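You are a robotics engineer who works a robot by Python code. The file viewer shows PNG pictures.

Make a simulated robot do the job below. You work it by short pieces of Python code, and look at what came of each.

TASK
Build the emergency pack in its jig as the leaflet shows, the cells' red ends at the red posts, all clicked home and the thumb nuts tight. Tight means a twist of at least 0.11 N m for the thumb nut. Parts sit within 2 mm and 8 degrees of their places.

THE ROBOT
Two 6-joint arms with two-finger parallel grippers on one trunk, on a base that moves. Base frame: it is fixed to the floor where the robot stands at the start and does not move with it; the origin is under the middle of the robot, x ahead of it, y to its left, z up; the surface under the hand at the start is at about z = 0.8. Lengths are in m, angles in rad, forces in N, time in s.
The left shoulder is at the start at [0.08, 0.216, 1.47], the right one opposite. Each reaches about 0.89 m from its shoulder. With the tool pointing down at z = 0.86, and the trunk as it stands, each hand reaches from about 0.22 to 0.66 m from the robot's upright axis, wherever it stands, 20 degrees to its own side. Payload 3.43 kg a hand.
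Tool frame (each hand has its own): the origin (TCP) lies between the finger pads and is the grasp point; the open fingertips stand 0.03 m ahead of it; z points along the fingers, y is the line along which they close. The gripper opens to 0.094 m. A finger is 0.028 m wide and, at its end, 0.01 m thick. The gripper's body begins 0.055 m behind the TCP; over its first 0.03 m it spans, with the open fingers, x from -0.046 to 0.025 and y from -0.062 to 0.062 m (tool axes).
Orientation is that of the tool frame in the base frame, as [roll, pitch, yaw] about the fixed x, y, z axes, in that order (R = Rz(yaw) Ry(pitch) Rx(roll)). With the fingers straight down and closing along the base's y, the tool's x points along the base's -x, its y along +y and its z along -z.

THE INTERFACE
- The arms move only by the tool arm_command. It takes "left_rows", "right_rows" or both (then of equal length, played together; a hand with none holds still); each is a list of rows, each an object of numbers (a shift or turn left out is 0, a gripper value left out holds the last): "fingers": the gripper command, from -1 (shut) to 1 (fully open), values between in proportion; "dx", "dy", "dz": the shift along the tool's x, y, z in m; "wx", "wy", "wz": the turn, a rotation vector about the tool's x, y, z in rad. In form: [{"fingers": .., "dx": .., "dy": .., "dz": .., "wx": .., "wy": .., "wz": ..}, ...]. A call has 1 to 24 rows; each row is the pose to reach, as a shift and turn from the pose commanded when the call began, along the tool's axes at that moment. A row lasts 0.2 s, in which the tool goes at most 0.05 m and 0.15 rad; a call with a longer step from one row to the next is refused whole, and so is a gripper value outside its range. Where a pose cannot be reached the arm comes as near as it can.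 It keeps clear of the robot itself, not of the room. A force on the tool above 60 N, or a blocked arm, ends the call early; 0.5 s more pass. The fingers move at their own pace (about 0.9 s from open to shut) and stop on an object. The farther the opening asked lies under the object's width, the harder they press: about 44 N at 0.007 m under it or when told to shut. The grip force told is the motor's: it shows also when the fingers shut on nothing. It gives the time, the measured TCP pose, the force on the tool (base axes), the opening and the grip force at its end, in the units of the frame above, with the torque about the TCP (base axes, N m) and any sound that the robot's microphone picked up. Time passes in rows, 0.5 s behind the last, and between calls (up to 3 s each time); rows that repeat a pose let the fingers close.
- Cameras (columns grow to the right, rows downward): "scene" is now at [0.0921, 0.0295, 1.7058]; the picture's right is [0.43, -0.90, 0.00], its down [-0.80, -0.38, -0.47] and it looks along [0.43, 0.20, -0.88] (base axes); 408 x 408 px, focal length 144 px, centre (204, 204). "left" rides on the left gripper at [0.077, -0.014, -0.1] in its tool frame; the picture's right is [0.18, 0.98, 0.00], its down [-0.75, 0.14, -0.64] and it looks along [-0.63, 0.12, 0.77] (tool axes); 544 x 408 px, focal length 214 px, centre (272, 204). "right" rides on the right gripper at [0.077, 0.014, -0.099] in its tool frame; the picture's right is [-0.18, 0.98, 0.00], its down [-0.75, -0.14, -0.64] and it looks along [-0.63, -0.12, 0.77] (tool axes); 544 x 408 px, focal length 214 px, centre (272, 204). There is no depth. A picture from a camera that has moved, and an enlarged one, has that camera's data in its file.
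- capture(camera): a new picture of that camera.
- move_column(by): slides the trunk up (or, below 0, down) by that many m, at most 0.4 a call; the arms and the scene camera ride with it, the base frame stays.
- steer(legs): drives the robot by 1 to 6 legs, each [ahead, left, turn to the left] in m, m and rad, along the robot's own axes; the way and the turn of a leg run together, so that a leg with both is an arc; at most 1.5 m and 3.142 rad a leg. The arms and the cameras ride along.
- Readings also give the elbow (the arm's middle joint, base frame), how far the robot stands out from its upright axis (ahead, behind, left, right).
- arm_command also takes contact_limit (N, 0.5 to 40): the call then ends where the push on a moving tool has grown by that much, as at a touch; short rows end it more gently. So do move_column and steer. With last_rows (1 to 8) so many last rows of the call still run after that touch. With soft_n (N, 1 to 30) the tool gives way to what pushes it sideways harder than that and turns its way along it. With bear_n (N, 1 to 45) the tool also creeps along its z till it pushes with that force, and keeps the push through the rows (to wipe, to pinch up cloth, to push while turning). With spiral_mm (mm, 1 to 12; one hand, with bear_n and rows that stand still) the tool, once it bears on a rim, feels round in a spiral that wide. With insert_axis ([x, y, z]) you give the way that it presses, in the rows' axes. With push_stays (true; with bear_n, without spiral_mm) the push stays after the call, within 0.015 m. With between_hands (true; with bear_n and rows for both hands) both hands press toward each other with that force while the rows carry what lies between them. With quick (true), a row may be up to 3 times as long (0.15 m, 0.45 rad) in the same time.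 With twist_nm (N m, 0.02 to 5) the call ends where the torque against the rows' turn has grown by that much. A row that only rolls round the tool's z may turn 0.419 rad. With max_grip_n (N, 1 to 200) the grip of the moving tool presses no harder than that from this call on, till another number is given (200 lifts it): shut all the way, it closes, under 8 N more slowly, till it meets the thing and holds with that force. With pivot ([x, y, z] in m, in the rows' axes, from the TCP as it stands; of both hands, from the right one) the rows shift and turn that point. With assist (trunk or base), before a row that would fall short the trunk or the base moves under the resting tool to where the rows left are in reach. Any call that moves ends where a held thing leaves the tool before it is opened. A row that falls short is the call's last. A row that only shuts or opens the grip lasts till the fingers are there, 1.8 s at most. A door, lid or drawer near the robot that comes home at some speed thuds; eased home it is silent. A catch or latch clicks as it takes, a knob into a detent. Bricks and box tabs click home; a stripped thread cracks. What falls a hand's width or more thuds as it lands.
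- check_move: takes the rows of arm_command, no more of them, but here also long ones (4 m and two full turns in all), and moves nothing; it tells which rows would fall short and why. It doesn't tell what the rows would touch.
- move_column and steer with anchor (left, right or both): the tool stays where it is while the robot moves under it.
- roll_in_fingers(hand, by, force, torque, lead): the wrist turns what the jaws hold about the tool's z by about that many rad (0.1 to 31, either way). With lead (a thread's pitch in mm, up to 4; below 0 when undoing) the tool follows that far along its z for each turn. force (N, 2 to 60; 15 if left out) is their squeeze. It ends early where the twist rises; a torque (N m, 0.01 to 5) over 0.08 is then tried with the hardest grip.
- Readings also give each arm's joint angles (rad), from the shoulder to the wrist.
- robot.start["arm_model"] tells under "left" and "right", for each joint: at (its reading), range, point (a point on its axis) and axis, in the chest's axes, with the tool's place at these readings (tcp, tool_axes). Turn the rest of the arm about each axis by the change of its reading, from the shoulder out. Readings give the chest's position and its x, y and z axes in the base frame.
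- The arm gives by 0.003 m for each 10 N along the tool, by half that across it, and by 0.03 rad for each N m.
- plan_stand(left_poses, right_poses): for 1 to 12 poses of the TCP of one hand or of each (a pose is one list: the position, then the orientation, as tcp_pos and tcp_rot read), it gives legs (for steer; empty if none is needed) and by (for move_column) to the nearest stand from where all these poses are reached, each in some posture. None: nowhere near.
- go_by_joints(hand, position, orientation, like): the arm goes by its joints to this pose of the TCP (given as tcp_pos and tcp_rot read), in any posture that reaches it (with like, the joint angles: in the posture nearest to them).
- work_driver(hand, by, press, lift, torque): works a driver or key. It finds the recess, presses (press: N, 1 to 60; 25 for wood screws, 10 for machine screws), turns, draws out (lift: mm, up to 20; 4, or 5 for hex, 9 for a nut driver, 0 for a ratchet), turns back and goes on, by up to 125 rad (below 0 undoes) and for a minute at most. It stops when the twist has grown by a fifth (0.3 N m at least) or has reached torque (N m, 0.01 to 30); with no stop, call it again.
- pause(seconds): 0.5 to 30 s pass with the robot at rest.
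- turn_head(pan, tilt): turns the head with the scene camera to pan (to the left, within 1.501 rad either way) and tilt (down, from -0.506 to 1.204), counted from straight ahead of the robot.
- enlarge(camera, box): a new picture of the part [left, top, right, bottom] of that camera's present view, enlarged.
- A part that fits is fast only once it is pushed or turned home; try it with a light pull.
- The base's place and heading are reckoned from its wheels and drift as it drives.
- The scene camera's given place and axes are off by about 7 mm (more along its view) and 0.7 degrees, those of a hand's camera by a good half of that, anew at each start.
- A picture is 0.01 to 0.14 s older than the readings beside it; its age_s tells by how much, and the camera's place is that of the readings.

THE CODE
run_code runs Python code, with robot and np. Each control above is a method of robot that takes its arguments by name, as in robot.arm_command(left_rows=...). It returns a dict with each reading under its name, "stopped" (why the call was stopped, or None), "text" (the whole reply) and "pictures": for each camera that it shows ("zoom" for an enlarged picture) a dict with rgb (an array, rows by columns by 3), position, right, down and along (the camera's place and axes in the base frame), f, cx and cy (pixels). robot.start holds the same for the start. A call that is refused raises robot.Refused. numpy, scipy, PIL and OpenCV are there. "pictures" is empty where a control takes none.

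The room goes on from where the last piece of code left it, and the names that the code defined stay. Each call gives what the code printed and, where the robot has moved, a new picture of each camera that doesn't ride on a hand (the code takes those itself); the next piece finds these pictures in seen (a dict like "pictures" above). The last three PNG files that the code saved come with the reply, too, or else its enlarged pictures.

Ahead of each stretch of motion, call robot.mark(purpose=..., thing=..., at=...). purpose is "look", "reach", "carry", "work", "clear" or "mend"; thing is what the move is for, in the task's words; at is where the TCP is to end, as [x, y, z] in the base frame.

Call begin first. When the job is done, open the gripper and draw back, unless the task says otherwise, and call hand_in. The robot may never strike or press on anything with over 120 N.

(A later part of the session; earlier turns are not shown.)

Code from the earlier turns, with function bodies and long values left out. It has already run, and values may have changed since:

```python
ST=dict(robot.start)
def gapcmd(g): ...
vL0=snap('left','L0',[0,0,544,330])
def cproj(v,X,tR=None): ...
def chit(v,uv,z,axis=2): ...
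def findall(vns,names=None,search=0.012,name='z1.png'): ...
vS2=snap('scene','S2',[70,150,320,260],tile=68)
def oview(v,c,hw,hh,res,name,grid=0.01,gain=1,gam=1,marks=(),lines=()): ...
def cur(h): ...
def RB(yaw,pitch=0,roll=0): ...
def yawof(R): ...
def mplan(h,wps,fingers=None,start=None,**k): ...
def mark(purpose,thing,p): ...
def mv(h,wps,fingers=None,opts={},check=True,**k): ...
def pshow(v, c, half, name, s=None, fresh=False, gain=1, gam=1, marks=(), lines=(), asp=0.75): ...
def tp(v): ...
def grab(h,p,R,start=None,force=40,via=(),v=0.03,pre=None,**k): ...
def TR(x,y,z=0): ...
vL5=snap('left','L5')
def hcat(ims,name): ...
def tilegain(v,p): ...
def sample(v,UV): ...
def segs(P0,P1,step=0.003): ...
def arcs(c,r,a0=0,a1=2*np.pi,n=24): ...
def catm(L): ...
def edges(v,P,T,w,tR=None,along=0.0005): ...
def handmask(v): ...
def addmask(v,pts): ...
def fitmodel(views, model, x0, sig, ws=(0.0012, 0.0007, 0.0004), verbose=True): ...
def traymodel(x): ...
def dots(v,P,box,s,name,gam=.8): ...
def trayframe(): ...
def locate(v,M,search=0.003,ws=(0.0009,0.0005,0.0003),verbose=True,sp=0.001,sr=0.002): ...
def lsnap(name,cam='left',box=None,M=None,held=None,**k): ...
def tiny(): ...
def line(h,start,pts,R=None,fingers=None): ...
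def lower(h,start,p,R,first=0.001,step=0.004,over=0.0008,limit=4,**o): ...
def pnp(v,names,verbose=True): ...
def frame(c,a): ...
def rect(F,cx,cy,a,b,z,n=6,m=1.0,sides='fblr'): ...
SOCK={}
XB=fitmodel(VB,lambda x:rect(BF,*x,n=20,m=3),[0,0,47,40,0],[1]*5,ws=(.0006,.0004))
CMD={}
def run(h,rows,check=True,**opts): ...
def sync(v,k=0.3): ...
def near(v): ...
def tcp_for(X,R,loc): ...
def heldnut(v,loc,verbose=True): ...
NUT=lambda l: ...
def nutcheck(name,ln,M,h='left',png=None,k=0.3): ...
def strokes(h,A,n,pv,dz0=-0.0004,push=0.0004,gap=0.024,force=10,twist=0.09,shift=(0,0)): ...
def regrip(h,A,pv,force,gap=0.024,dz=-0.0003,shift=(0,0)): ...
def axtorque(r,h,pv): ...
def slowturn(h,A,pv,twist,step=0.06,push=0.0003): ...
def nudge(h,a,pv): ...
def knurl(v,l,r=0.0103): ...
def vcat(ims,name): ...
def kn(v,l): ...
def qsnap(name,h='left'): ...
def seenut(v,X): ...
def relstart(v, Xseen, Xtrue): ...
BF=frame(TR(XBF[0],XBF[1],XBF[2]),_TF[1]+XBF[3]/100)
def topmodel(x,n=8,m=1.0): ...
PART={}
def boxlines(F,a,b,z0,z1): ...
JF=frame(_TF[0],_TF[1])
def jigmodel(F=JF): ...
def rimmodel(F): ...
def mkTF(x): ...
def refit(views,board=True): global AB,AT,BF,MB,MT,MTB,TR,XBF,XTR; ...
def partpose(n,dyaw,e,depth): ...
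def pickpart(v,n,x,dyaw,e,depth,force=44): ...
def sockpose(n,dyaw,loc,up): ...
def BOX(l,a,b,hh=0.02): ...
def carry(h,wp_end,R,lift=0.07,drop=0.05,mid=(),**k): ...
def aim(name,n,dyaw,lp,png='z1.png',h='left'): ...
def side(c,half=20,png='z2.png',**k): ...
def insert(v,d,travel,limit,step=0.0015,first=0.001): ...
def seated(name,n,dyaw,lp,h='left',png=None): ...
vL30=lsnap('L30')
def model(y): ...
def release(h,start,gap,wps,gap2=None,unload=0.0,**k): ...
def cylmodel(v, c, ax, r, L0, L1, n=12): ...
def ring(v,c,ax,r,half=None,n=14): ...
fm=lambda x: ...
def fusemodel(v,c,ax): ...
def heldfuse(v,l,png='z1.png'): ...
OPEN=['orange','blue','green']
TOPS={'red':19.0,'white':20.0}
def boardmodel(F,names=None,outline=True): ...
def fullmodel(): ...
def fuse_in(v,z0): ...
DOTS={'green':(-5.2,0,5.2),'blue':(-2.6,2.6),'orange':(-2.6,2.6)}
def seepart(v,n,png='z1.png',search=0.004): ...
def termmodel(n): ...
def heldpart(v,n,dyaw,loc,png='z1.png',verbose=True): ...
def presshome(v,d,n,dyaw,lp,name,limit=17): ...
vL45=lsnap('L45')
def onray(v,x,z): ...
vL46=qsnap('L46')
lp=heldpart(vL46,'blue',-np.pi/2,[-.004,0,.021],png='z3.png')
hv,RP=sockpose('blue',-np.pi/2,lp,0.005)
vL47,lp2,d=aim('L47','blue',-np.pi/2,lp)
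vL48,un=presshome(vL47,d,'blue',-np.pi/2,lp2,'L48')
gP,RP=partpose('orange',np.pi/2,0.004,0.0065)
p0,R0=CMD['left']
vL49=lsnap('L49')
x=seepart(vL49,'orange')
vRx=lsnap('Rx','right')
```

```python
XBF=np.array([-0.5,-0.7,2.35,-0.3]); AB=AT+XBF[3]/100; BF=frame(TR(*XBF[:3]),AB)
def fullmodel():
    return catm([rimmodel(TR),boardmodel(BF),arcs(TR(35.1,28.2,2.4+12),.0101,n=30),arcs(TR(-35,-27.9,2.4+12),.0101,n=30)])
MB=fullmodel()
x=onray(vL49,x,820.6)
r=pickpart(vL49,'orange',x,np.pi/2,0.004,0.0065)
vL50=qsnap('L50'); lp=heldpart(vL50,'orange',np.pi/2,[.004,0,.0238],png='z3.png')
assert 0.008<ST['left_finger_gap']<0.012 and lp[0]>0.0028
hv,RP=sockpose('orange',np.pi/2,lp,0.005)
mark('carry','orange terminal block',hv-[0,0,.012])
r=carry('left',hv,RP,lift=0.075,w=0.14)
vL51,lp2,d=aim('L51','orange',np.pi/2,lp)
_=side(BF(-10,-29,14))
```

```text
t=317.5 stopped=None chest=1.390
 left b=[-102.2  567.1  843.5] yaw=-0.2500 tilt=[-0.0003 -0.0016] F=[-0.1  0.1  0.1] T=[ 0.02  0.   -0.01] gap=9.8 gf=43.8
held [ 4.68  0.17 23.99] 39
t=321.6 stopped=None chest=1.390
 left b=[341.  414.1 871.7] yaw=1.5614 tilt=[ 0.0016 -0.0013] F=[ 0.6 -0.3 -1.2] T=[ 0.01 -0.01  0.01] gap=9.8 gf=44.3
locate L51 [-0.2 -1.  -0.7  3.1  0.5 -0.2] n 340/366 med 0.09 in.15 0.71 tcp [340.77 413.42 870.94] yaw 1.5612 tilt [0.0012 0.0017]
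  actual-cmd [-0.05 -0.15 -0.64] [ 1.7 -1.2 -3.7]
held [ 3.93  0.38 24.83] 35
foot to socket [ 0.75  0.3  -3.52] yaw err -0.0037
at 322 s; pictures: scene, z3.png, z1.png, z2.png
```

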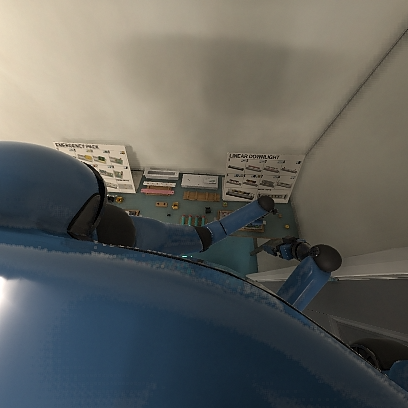

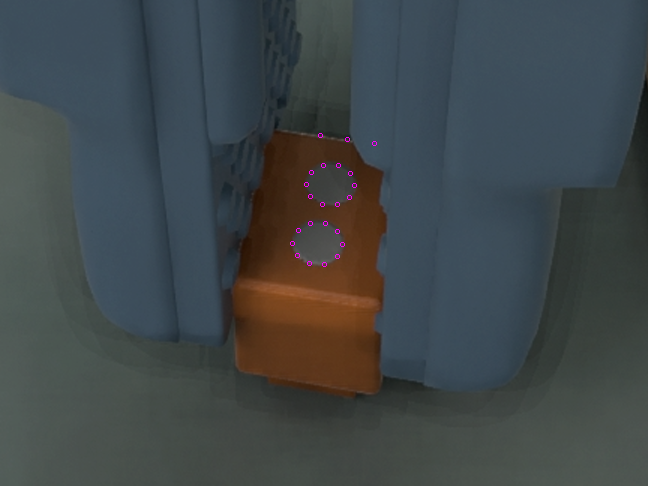

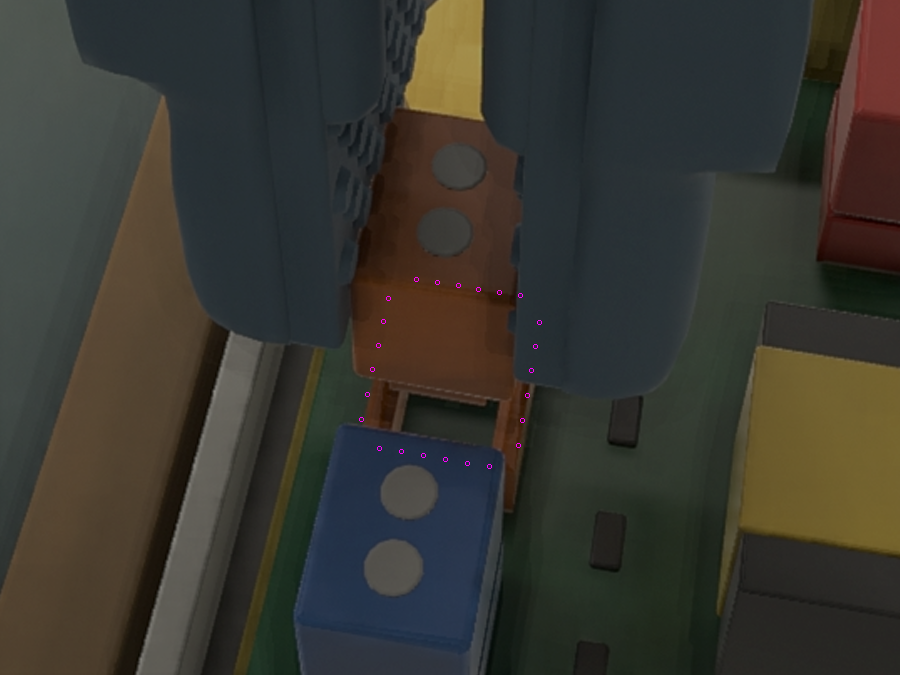

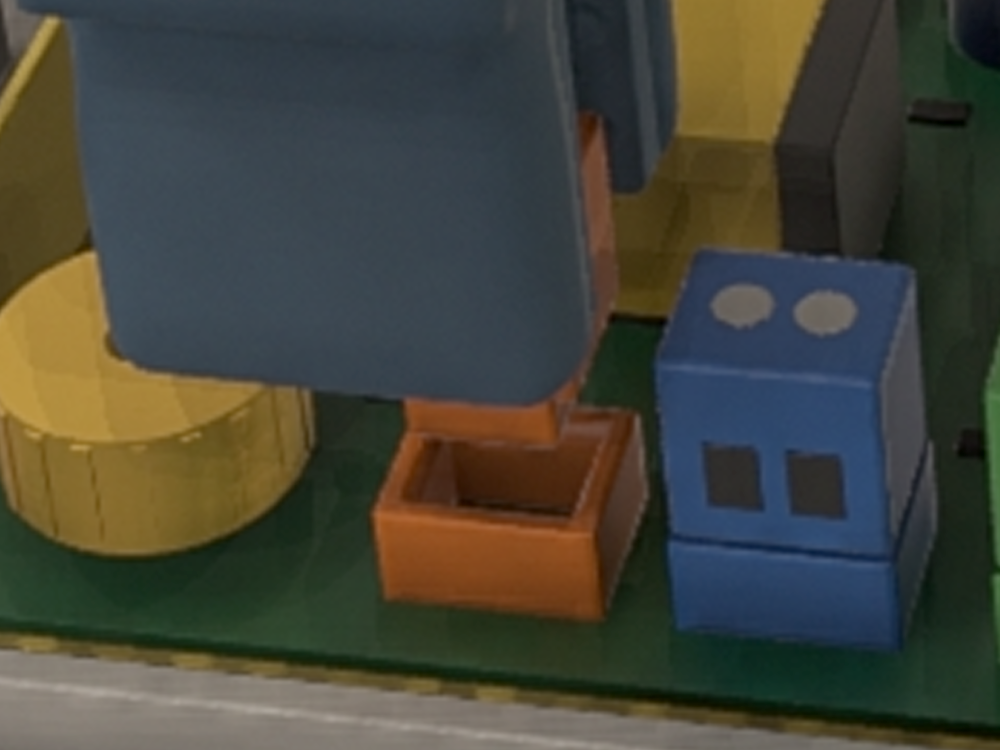

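```python
mark('work','orange terminal block',hv-[0,0,.012])
d=np.array([0.0005,0.0003,-0.004])
vL52,un=presshome(vL51,d,'orange',np.pi/2,(lp+lp2)/2,'L52')
_=oview(vL30,[0.010,0.416,0.8155],0.085,0.045,0.00012,'z1.png',grid=0.01,gain=1.4)
_=oview(vS2,[0.010,0.416,0.8155],0.085,0.045,0.00014,'z2.png',grid=0.01,gain=1.4)
_=oview(vL5,JF(-122,0,0),0.07,0.052,0.0001,'z3.png',grid=0.01,gain=1.4)
```

```text
t=324.8 stopped=stopped in row 14 (left hand): the force on the tool changed by as much as was asked; the commanded pose now lies on the row's line, as far along as the tool got chest=1.389
 left b=[340.7 414.2 861. ] yaw=1.5601 tilt=[-0.0008 -0.0004] F=[-2.8 -2.   3. ] T=[ 0.    0.04 -0.02] gap=9.8 gf=44.3
  >> heard: snap | stopped in row 14 (left hand): the force on the tool changed by as much as was asked; the commanded pose now lies on the row's line, as far along as the tool got
  (CMD reset)
held [ 3.93  0.42 24.87] 37
top over board [-0.72 -0.11 19.48]
unload 0.0
z1.png L30 x0=-75.0 y0=461.0 mm, 0.120 mm/px, z=815.5 cam [-40.8 412.7 964.3]
z2.png S2 x0=-75.0 y0=461.0 mm, 0.140 mm/px, z=815.5 cam [  94.6   99.2 1622.8]
z3.png L5 x0=163.7 y0=494.8 mm, 0.100 mm/px, z=814.2 cam [ 318.5  361.8 1018.8]
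at 325 s; pictures: scene, z1.png, z2.png, z3.png
```

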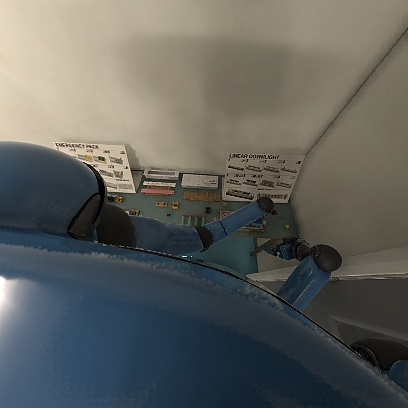

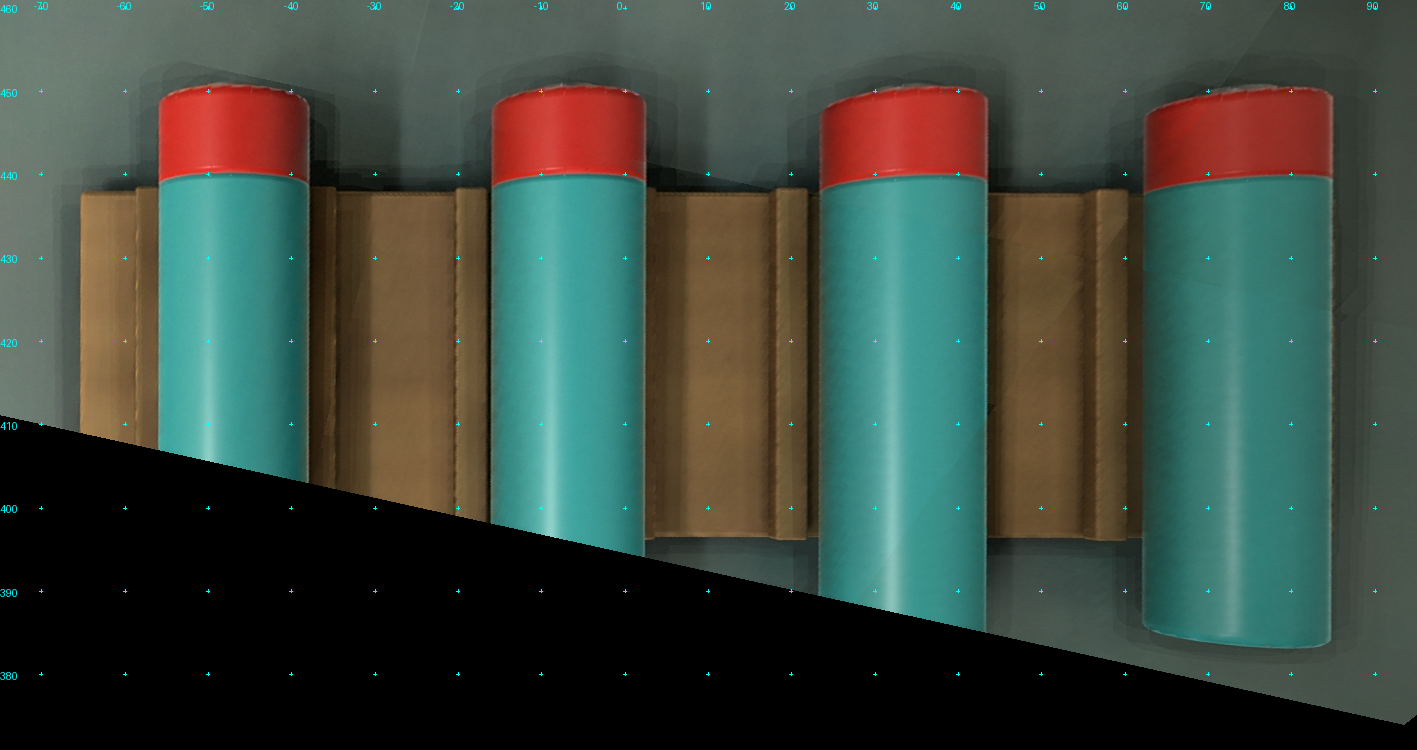

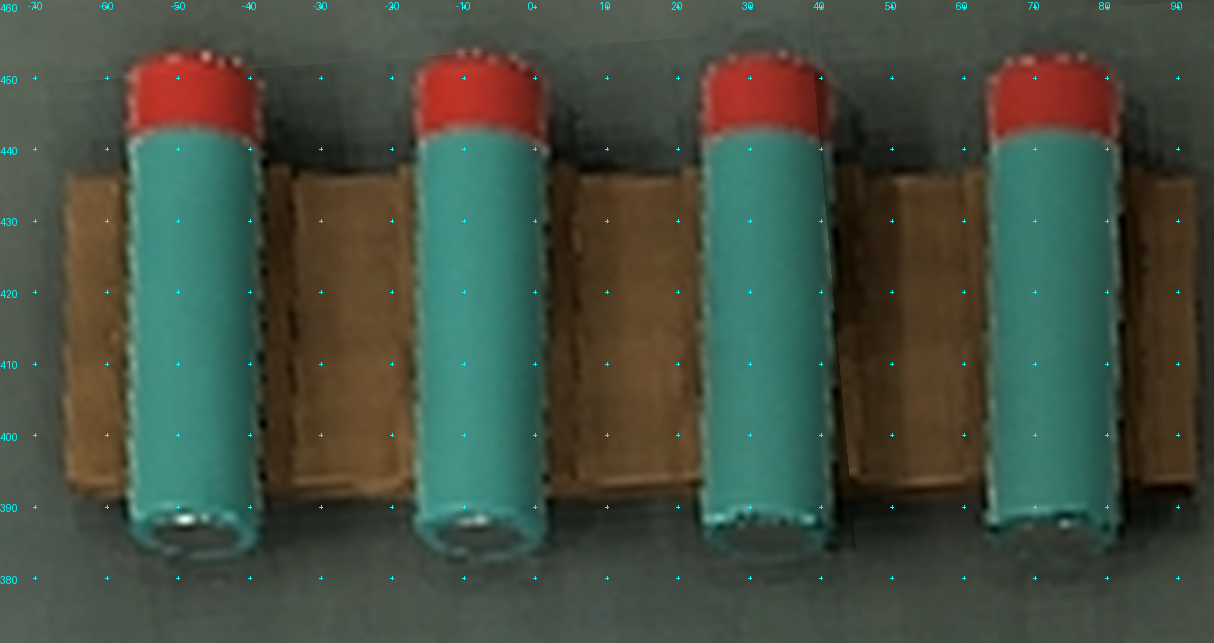

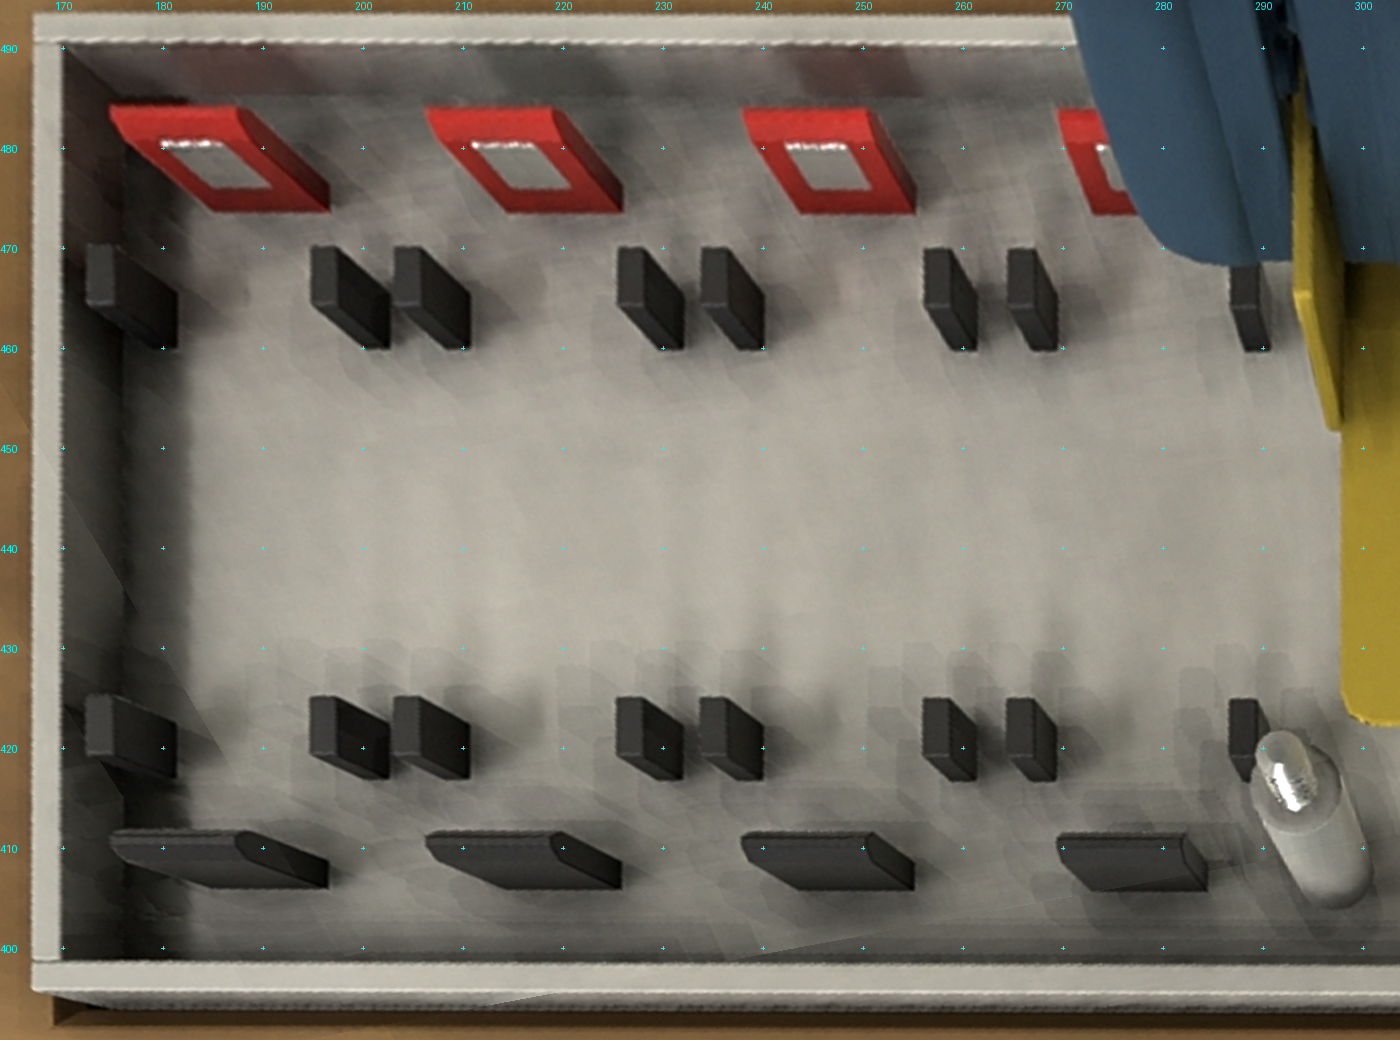

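```python
OPEN.remove('orange'); TOPS['orange']=20.3
def boardmodel(F,names=None,outline=True):
    L=[rect(F,*SOCK['trafo'],n=8)]
    for n,z in TOPS.items():
        L.append(rect(F,SOCK[n][0],SOCK[n][1],PART[n][4],PART[n][5],z,n=6))
        for u in DOTS.get(n,()): L.append(arcs(F(SOCK[n][0]+u,SOCK[n][1],z+.1),.00181,n=8))
    L.append(rect(F,*XB,n=16,m=3)); L.append(arcs(F(12.1,29,12.5),.0037,n=16))
    return catm(L)
MB=fullmodel()
CELLS=[np.array([x,0.4184,0.8155]) for x in (0.0725,0.0325,-0.0075,-0.0475)]
gC=CELLS[0]+[0,0,0.030-0.003]; RC=RB(-0.002)
mark('reach','cell',gC)
p0,R0=CMD['left']
r=release('left',(p0,R0),0.0145,[(p0+[0,0,0.06],R0),(gC+[0.025,0,0.07],RC),(gC+[0,0,0.03],RC)],gap2=0.029,unload=un,blend=0.022,v=0.045,w=0.14)
vL53=lsnap('L53')
def cellmodel(v,c,ax,far=True):
    L=[cylmodel(v,c,ax,.009,-.030,.029,24),ring(v,c-ax*.0325,ax,.0059,None,20),ring(v,c+ax*.0215,ax,.009,1.1,12)]
    if far: L.append(ring(v,c+ax*.0315,ax,.0087,1.0,12))
    return catm(L)
def axv(a,b=0): return np.array([-np.sin(a)*np.cos(b),np.cos(a)*np.cos(b),np.sin(b)])
cm=lambda x:cellmodel(vL53,np.array(x[:3])/1000,axv(x[3]/100))
xc=fitmodel([vL53],cm,list(CELLS[0]*1000)+[0],[1.5,1.5,1,2],ws=(.002,.001,.0005,.0003))
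_=pshow(vL53,cproj(vL53,xc[:3]/1000-[0,.005,0]),75,'z1.png',s=7,fresh=True,marks=cm(xc)[0],gam=.8)
_=side(BF(0,0,10),half=34)
```

```text
t=329.6 stopped=None chest=1.389
 left b=[ 73.9 420.7 870.2] yaw=0.0009 tilt=[ 0.0052 -0.0004] F=[-0.6  0.   0. ] T=[-0.04  0.    0.  ] gap=29.3 gf=0.0
fit [73.642, 417.529, 815.229, -0.16] [('L53', 86, '0.03')]
at 330 s; pictures: scene, z1.png, z2.png
```

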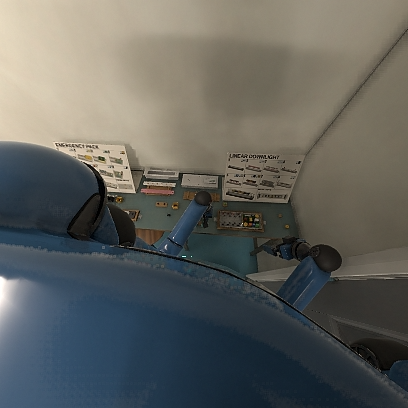

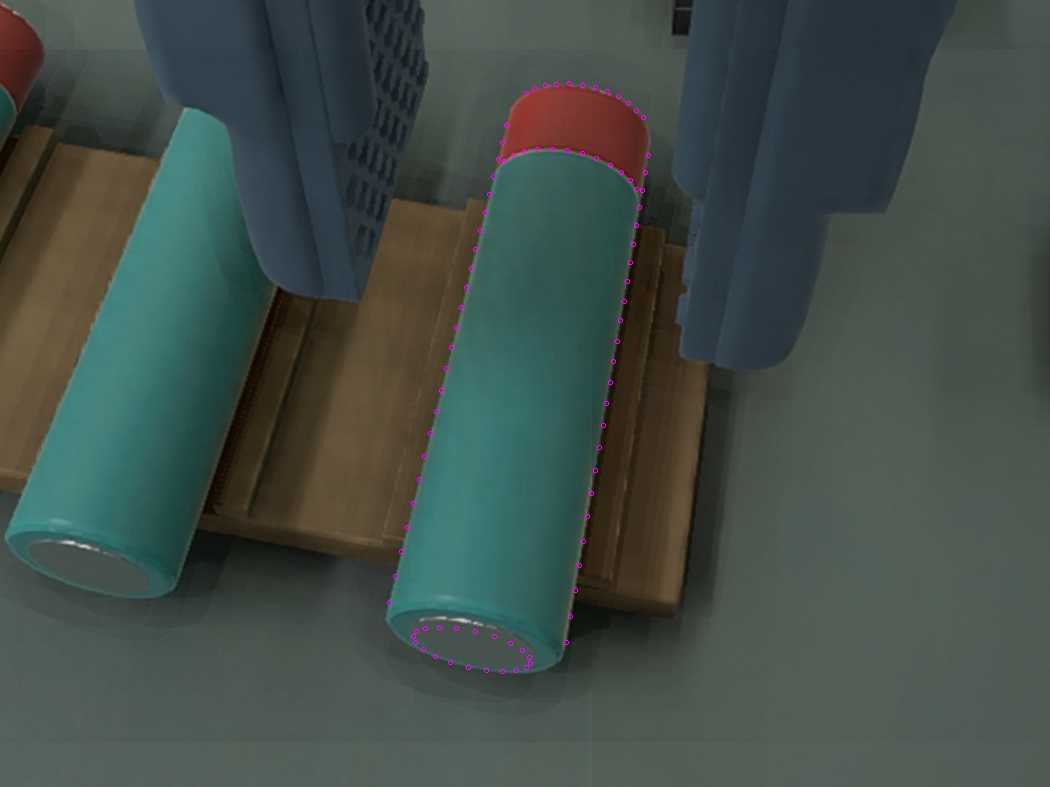

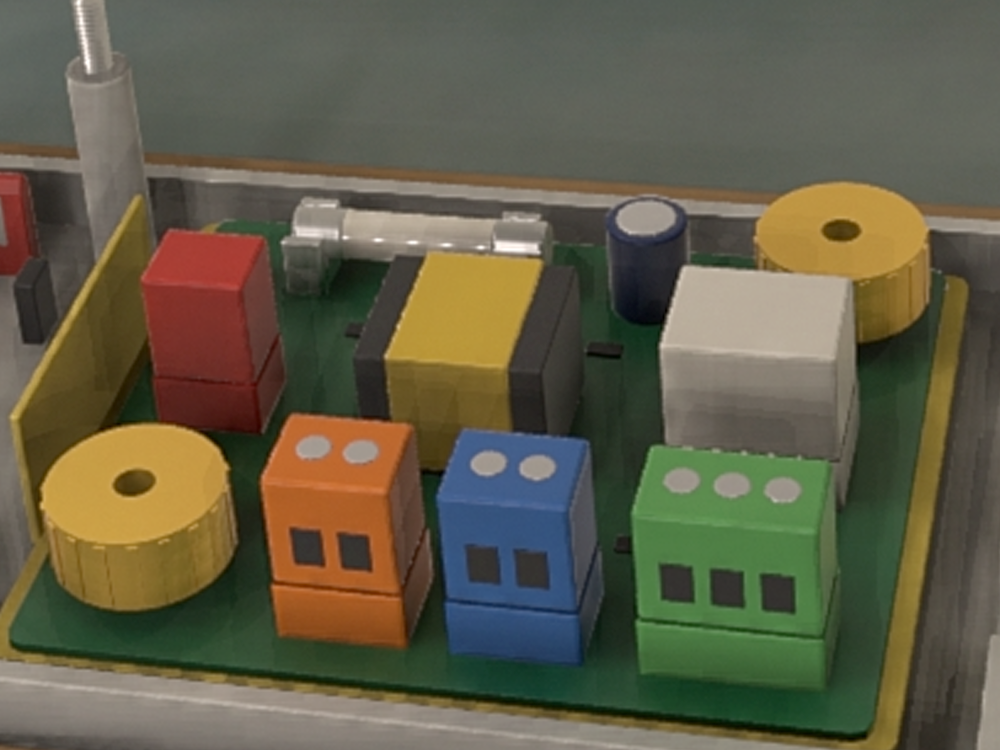

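```python
CD=[-31.7,6.3,21.5,31.5]
def cellmodel(v,c,ax,far=True,cd=None):
    cd=CD if cd is None else cd
    L=[cylmodel(v,c,ax,.009,-.029,.029,24),ring(v,c+ax*cd[0]/1000,ax,cd[1]/1000,None,24),ring(v,c+ax*cd[2]/1000,ax,.009,1.1,12)]
    if far: L.append(ring(v,c+ax*cd[3]/1000,ax,.0087,1.0,12))
    return catm(L)
cm2=lambda y:cellmodel(vL53,np.array(y[:3])/1000,axv(y[3]/100),cd=[y[4],y[5],21.5,y[6]])
y=fitmodel([vL53],cm2,list(xc)+[-31.7,6.3,31.5],[.5,.5,.5,1,1,.5,1],ws=(.0006,.0004,.0003))
CD=[y[4],y[5],21.5,y[6]]; xc=y[:4]
a=pshow(vL53,cproj(vL53,xc[:3]/1000-[0,.031,0]),20,None,s=12,marks=cm2(y)[0],gam=.8)
c4=CELLS[3]
b=pshow(vL0,cproj(vL0,c4+[0,.032,0]),12,None,s=20,gam=.8,lines=[list(ring(vL0,c4+[0,yy,-.0002],[0,1,0],rr,None,24)[0]) for yy,rr in ((.0315,.0087),(.033,.003))])
hcat([a.img,b.img],'z1.png')
def pickcell(v,xc):
    R=RB(xc[3]/100); p=np.array(xc[:3])/1000+[0,0.0006,0.030-0.0032]
    return grab('left',p,R,start=near(v),force=44,v=0.018)
r=pickcell(vL53,xc)
def heldcell(v,l,png='z2.png'):
    p,R=tp(v); m=v.pop('mask',None)
    def model(y):
        ax=R@np.array([-np.cos(y[3]/100),0,np.sin(y[3]/100)]); c=p+R@np.array(y[:3])/1000
        return catm([cylmodel(v,c,ax,.009,-.029,-.017,10),ring(v,c+ax*CD[0]/1000,ax,CD[1]/1000,None,24),ring(v,c+ax*CD[2]/1000,ax,.009,.55,8),ring(v,c+ax*CD[3]/1000,ax,.0087,.5,8)])
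    y=fitmodel([v],model,list(np.array(l)*1000)+[0],[1,.3,.7,.5],ws=(.001,.0005,.0003))
    if m is not None: v['mask']=m
    if png: pshow(v,cproj(v,p+R@(np.array(l)+[.008,0,0])),75,png,s=6,marks=model(y)[0],gam=.8)
    return y[:3]/1000
vL54=lsnap('L54',box=[200,60,350,260]); lc=heldcell(vL54,[.0006,.00015,.0268])
```

```text
fit [73.63, 417.701, 815.105, -0.184, -32.001, 6.594, 31.002] [('L53', 96, '0.02')]
t=331.2 stopped=None chest=1.389
 left b=[ 71.2 418.8 842.9] yaw=-0.0043 tilt=[ 0.0023 -0.0017] F=[ 0.2 -0.1  0.6] T=[ 0.02  0.02 -0.02] gap=16.4 gf=43.8
fit [0.574, 0.104, 27.087, -0.285] [('L54', 55, '0.02')]
at 331 s; pictures: scene, z1.png, z2.png
```

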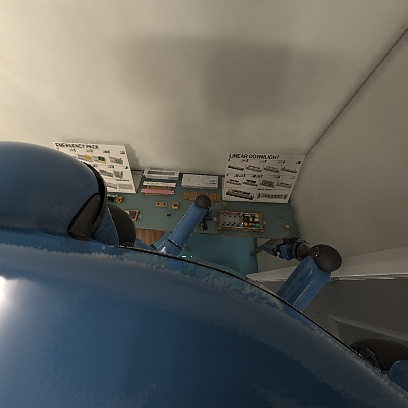

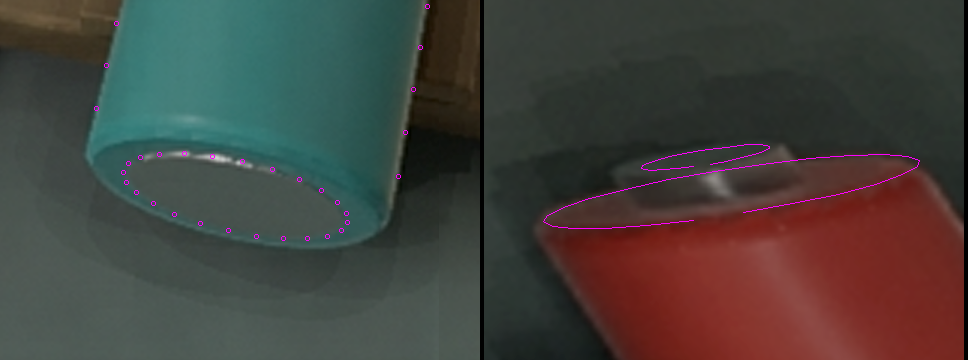

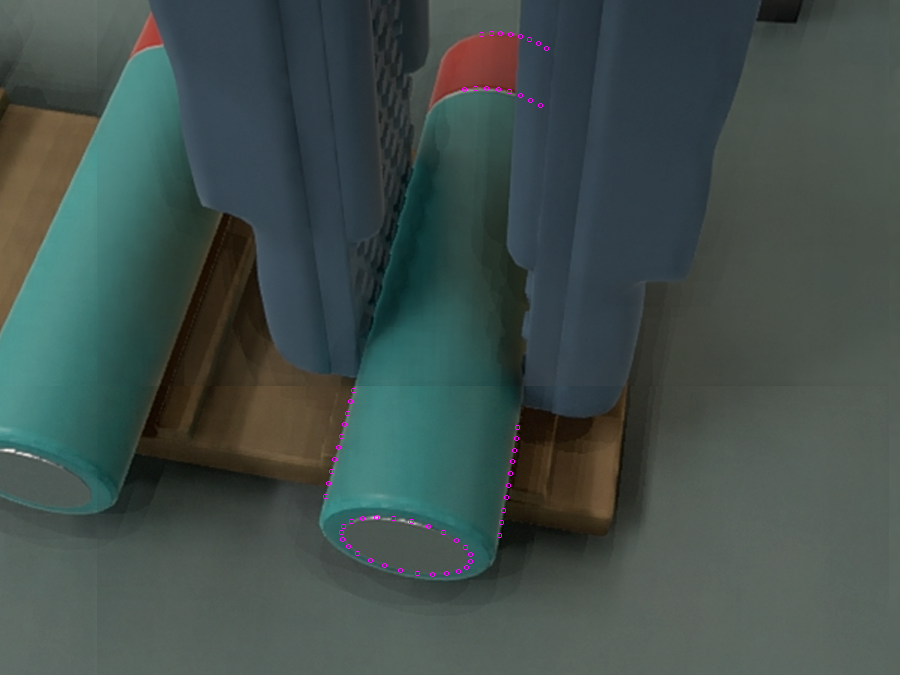

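```python
SLOTS=[-168,-138,-108,-78]; ZC=4.0
def cellpose(i,lc,up):
    R=RB(AT); return tcp_for(TR(SLOTS[i],-0.45,ZC)+[0,0,up],R,lc),R
CELLBOX=lambda l:[l+[x,y,z] for x in(-.034,.034) for y in(-.01,.01) for z in(-.01,.01)]
def slotmarks(i):
    s=SLOTS[i]; return [TR(s+a,y,9.7) for a in(-6,6) for y in(-35.6,35.7)]+[TR(s+a,y,4.5) for a in(-12.2,-9.7,9.7,12.2) for y in(-25,-19,19,25)]
def aimcell(name,i,lc):
    v=lsnap(name,M=MB,held=CELLBOX(lc)); sync(v); l=heldcell(v,lc,png=None); p,R=tp(v)
    d=TR(SLOTS[i],-0.45,ZC)-(p+R@l); print('cell to seat',np.round(d*1000,2),'yaw err %.4f'%(yawof(R)-AT))
    pshow(v,cproj(v,TR(SLOTS[i],-12,10)),75,'z1.png',s=7,marks=slotmarks(i),gam=.8)
    return v,l,d
hv,RC=cellpose(0,lc,0.018)
mark('carry','cell',hv-[0,0,.018])
r=carry('left',hv,RC,lift=0.04,drop=0.018)
vL55,lc,d=aimcell('L55',0,lc)
```

```text
t=332.9 stopped=None chest=1.389
 left b=[188.9 446.4 863.9] yaw=-0.0037 tilt=[0.0034 0.0002] F=[ 0.   0.9 -0.3] T=[-0.01  0.04  0.  ] gap=16.4 gf=44.0
locate L55 [-0.5 -0.6 -1.   0.  -0.7 -1.4] n 272/315 med 0.05 in.15 0.73 tcp [188.66 445.78 862.84] yaw -0.0051 tilt [0.0041 0.0002]
  actual-cmd [ 0.39  2.17 -0.5 ] [ 0.2 -4.1 -2.2]
fit [0.635, 0.126, 27.072, -0.413] [('L55', 54, '0.04')]
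cell to seat [ -0.48  -2.11 -17.52] yaw err -0.0022
at 333 s; pictures: scene, z1.png
```

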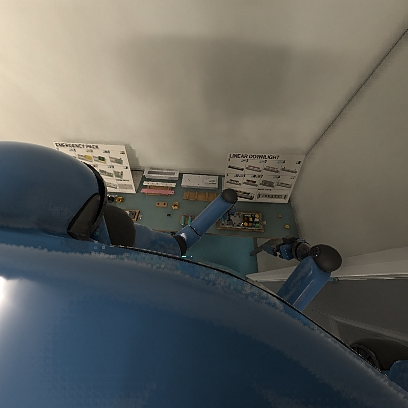

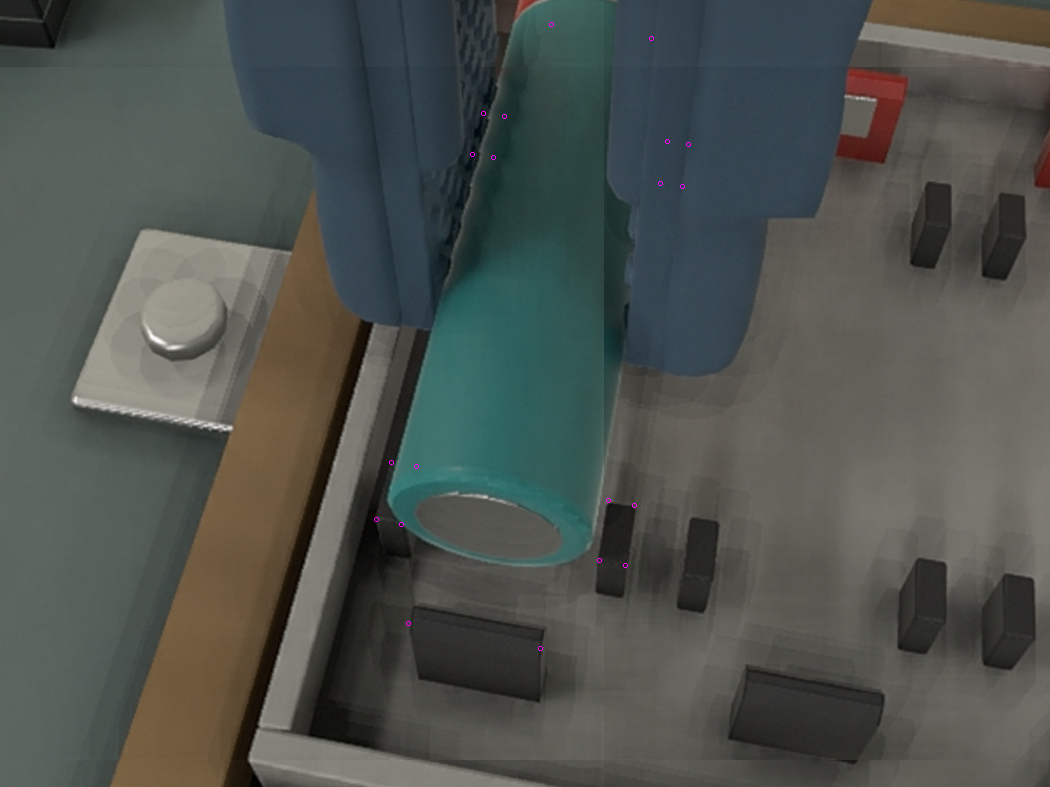

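```python
mark('work','cell',hv-[0,0,.018])
r=insert(vL55,d,0.0165,6,step=0.0016,first=0.0003)
def cellstate(name,i,lc):
    v=lsnap(name,M=MB,held=CELLBOX(lc),verbose=False); l=heldcell(v,lc,png=None); p,R=tp(v)
    d=TR(SLOTS[i],-0.45,ZC)-(p+R@l); print('cell to seat',np.round(d*1000,2),'tcp',np.round(p*1000,1),'cmd',np.round(CMD['left'][0]*1000,1))
    pshow(v,cproj(v,TR(SLOTS[i],-12,8)),75,'z1.png',s=6,marks=slotmarks(i),gam=.8)
    return v,l,d
vL56,lc,d=cellstate('L56',0,lc)
```

```text
t=335.7 stopped=stopped in row 12 (left hand): the force on the tool changed by as much as was asked; the commanded pose now lies on the row's line, as far along as the tool got chest=1.389
 left b=[188.3 441.6 850.2] yaw=-0.0044 tilt=[ 0.0022 -0.0006] F=[0.2 0.3 0.5] T=[ 0.04  0.   -0.01] gap=16.4 gf=44.2
  >> stopped in row 12 (left hand): the force on the tool changed by as much as was asked; the commanded pose now lies on the row's line, as far along as the tool got
  (CMD reset)
fit [0.769, 0.092, 26.896, -0.667] [('L56', 53, '0.03')]
cell to seat [-0.35  0.64 -5.93] tcp [188.5 443.2 851.1] cmd [188.3 441.6 850.2]
at 336 s; pictures: scene, z1.png
```

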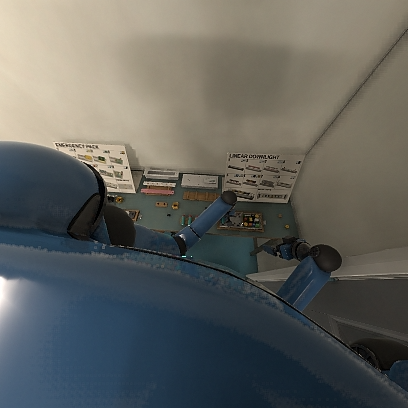

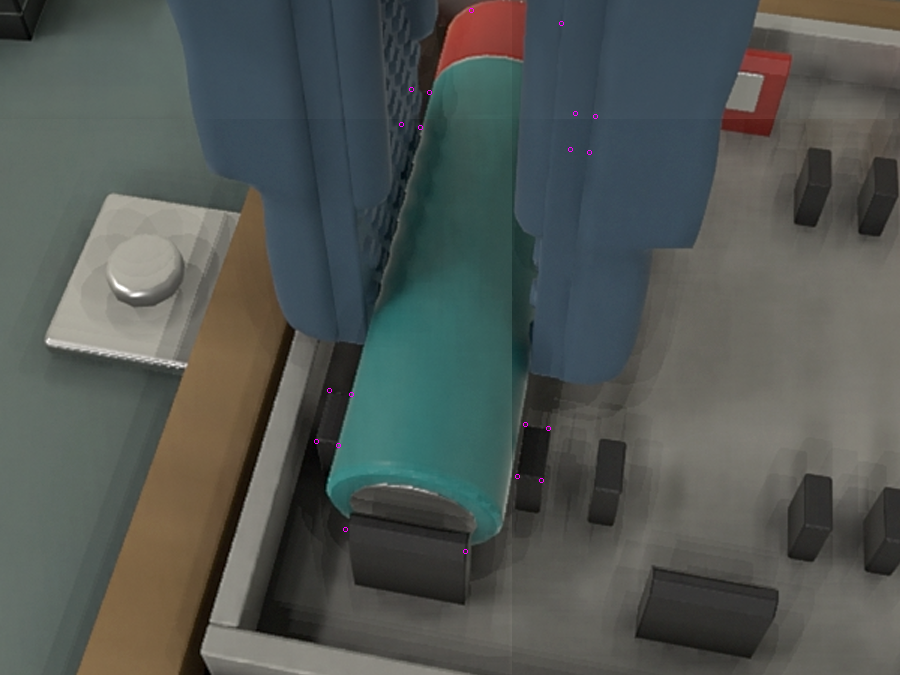

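```python
CMD['left']=(tp(vL56)[0],RB(AT))
rows=[dict(fingers=gapcmd(0.021)),dict(dz=-0.008,dy=0.0003),dict(dz=-0.0142,dy=0.0003),dict(dz=-0.0142,dy=0.0003),dict(dz=-0.0142,dy=0.0003,fingers=-1.0)]
r=run('left',rows,max_grip_n=30)
n=13; r=run('left',[dict(dz=0.019*(i+1)/n) for i in range(n)],contact_limit=24)
vL57=lsnap('L57',M=MB); p,R=tp(vL57); print('tips over seat centre',(p[2]-0.030-TR(0,0,ZC)[2])*1000,'cmd',np.round(CMD['left'][0]*1000,1))
_=pshow(vL57,cproj(vL57,TR(SLOTS[0],-12,8)),75,'z1.png',s=6,marks=slotmarks(0),gam=.8)
```

```text
t=338.3 stopped=None chest=1.389
 left b=[188.3 443.9 864.9] yaw=-0.0029 tilt=[0.003  0.0012] F=[-0.3  0.4  0. ] T=[0.01 0.03 0.02] gap=0.1 gf=0.1
t=341.1 stopped=None chest=1.390
 left b=[187.3 444.3 856. ] yaw=-0.0054 tilt=[0.0079 0.0018] F=[-2.  -1.8 22.3] T=[-0.21  0.1  -0.01] gap=0.1 gf=0.0
  >> heard: snap
locate L57 [ 1.6 -1.2  0.9  0.8  0.8 -0.4] n 260/306 med 0.05 in.15 0.76 tcp [188.87 443.15 856.97] yaw -0.0058 tilt [0.0071 0.0026]
tips over seat centre 8.71745283433012 cmd [188.2 443.2 846.3]
at 341 s; pictures: scene, z1.png
```

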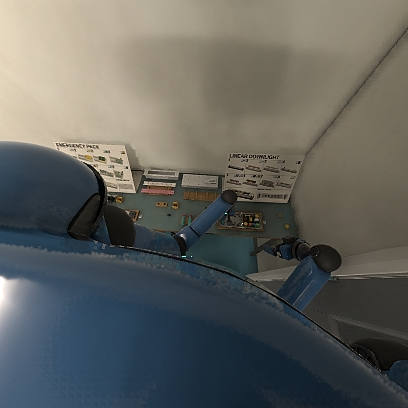

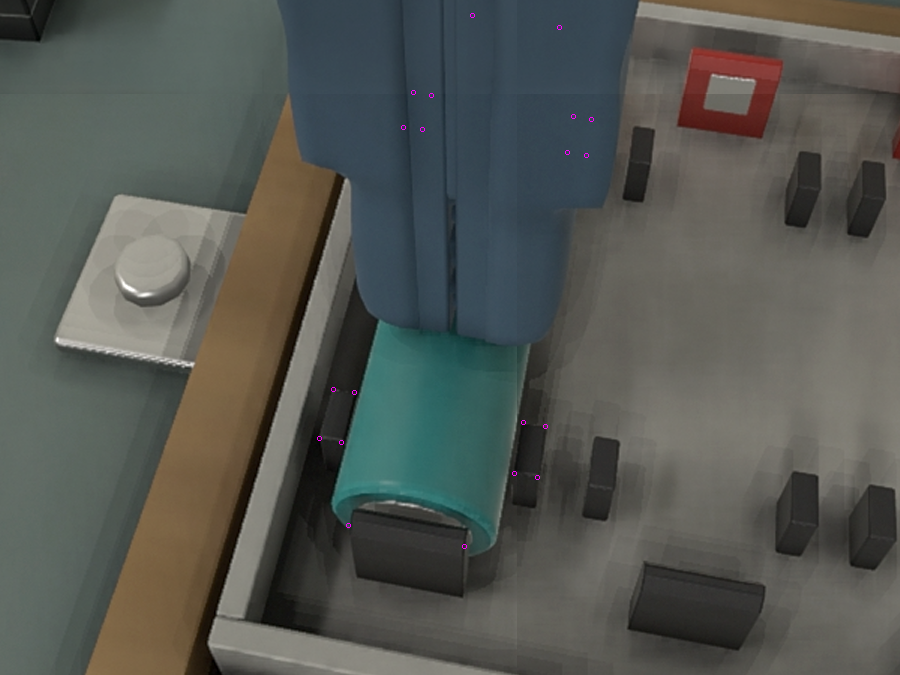

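```python
def hovercell(k,unload=None,gap=None):
    gC=CELLS[k]+[0,0,0.030-0.003]; RC=RB(-0.002); mark('reach','cell',gC); p0,R0=CMD['left']
    wps=[(np.r_[p0[:2],0.895],R0),(gC+[0.015,0,0.052],RC),(gC+[0,0,0.028],RC)]
    if gap is None:
        rows=mplan('left',wps,start=CMD['left'],blend=0.018,v=0.04); rows[2]['fingers']=gapcmd(0.029); r=run('left',rows)
    else: r=release('left',(p0,R0),gap,wps,gap2=0.029,unload=unload,blend=0.015,v=0.035)
    v=lsnap('Lcell',box=[180,30,360,260])
    m=lambda x:cellmodel(v,np.array(x[:3])/1000,axv(x[3]/100)); x0=np.r_[CELLS[k]*1000,0]; d=v['d'].copy()
    locate(v,m(x0),search=0.004,sr=0.0003,ws=(.0006,.0004),verbose=False); x0[:3]-=(v['d']-d)[:3]*1000; v['d']=d
    xc=fitmodel([v],m,x0,[1,1,1,2],ws=(.0008,.0005,.0003))
    pshow(v,cproj(v,xc[:3]/1000-[0,.005,0]),75,'z3.png',s=5,marks=m(xc)[0],gam=.8)
    return v,xc
def fetchcell(k,unload=None,gap=None):
    v,xc=hovercell(k,unload,gap)
    assert np.linalg.norm(xc[:3]/1000-CELLS[k])<0.005, 'cell not where expected'
    r=pickcell(v,xc); assert 0.015<ST['left_finger_gap']<0.018
    w=lsnap('Lheld',box=[200,60,350,260]); lc=heldcell(w,[.0006,.00015,.0268],png=None)
    hv,RC=cellpose(k,lc,0.018); mark('carry','cell',hv-[0,0,.018])
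    p0,R0=CMD['left']
    r=mv('left',[(np.r_[p0[:2],0.89],R0),(hv+[0,0,0.026],RC),(hv,RC)],start=CMD['left'],blend=0.018,v=0.045)
    return aimcell('Laim',k,lc)
vA,lc,d=fetchcell(1)
```

```text
t=343.0 stopped=None chest=1.390
 left b=[ 31.5 418.2 869.6] yaw=-0.0046 tilt=[ 0.0027 -0.0009] F=[ 0.2  0.3 -0.6] T=[ 0.01 -0.03  0.  ] gap=29.2 gf=0.1
fit [32.988, 416.777, 816.264, -0.205] [('Lcell', 96, '0.05')]
t=344.5 stopped=None chest=1.390
 left b=[ 33.6 418.9 843.8] yaw=-0.0044 tilt=[ 0.0019 -0.0023] F=[0.4 1.4 0.3] T=[0.   0.01 0.  ] gap=16.4 gf=44.4
fit [0.664, 0.016, 27.484, -0.294] [('Lheld', 54, '0.02')]
t=346.5 stopped=None chest=1.390
 left b=[216.9 444.2 862.9] yaw=-0.0038 tilt=[ 0.0028 -0.0023] F=[-0.1 -0.3  0.1] T=[-0.   -0.03 -0.01] gap=16.4 gf=43.9
locate Laim [ 0.6 -0.6  0.2  4.9  1.  -1.5] n 422/473 med 0.07 in.15 0.73 tcp [217.52 444.07 863.43] yaw -0.0053 tilt [0.0019 0.0025]
  actual-cmd [-0.66  0.45 -0.3 ] [ 2.5 -1.9 -2.4]
fit [0.9, 0.017, 27.256, -0.803] [('Laim', 55, '0.05')]
cell to seat [  0.62  -0.29 -17.93] yaw err -0.0024
at 347 s; pictures: scene, z3.png, z1.png
```

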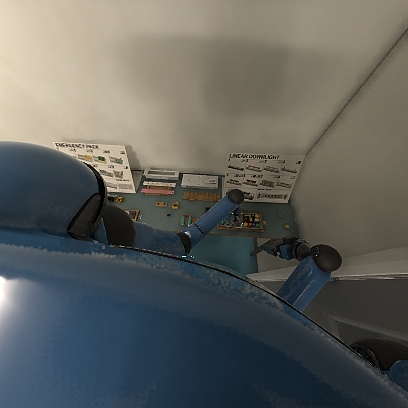

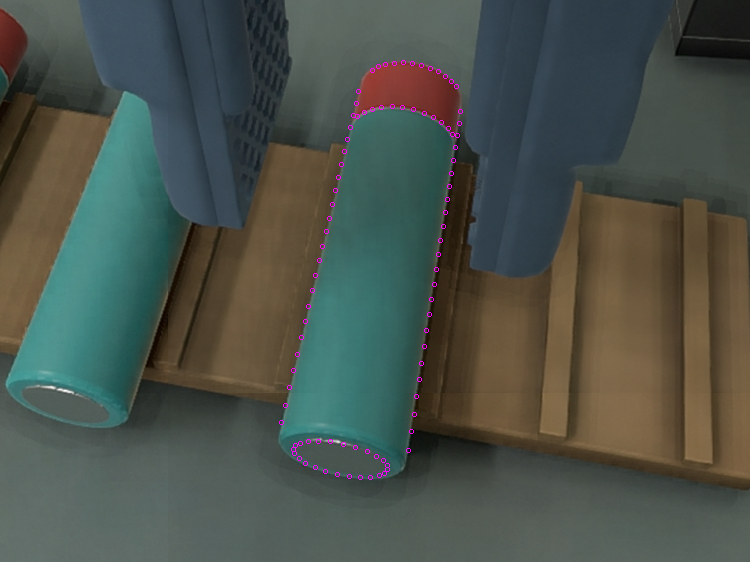

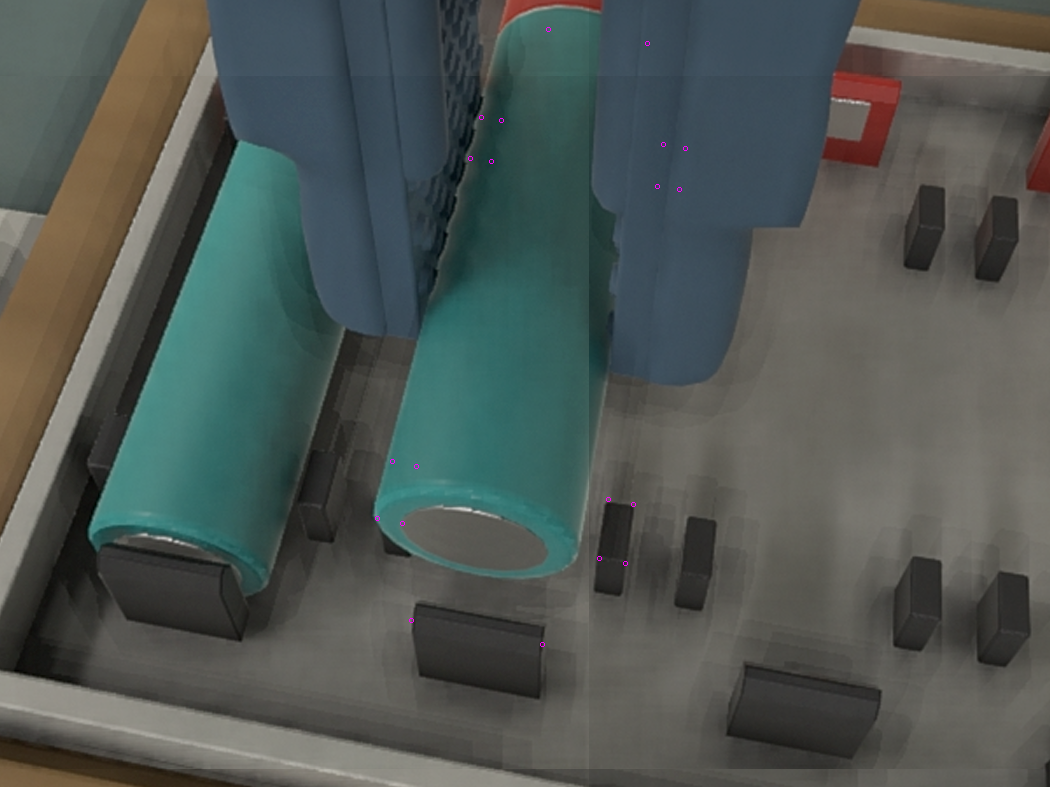

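```python
def presscell(v,k,lc,d):
    mark('work','cell',cellpose(k,lc,0)[0])
    r=insert(v,d,-d[2]+0.0115,22,step=0.002,first=0.0005)
    w,l,dd=cellstate('Lseat',k,lc); p=tp(w)[0]; un=0.0
    if r['stopped'] is None: un=max(0,p[2]-CMD['left'][0][2]-0.0005); CMD['left']=(np.r_[p[:2],CMD['left'][0][2]],RB(AT))
    else: CMD['left']=(p-[0,0,0.0005],RB(AT))
    print('unload',un); return ('snap' in r['text']) and dd[2]>-0.0015,un
ok,un=presscell(vA,1,lc,d); print(ok)
```

```text
t=350.3 stopped=stopped in row 16 (left hand): the force on the tool changed by as much as was asked; the commanded pose now lies on the row's line, as far along as the tool got chest=1.390
 left b=[219.3 444.  847. ] yaw=-0.0052 tilt=[ 0.0018 -0.0027] F=[-0.4 -0.9  4.4] T=[-0.03  0.01  0.  ] gap=16.4 gf=44.1
  >> heard: snap | stopped in row 16 (left hand): the force on the tool changed by as much as was asked; the commanded pose now lies on the row's line, as far along as the tool got
  (CMD reset)
fit [0.71, 0.063, 27.399, -0.955] [('Lseat', 53, '0.04')]
cell to seat [-0.38  0.48 -0.7 ] tcp [218.6 443.3 846.4] cmd [219.3 444.  847. ]
unload 0.0
True
at 350 s; pictures: scene, z1.png
```

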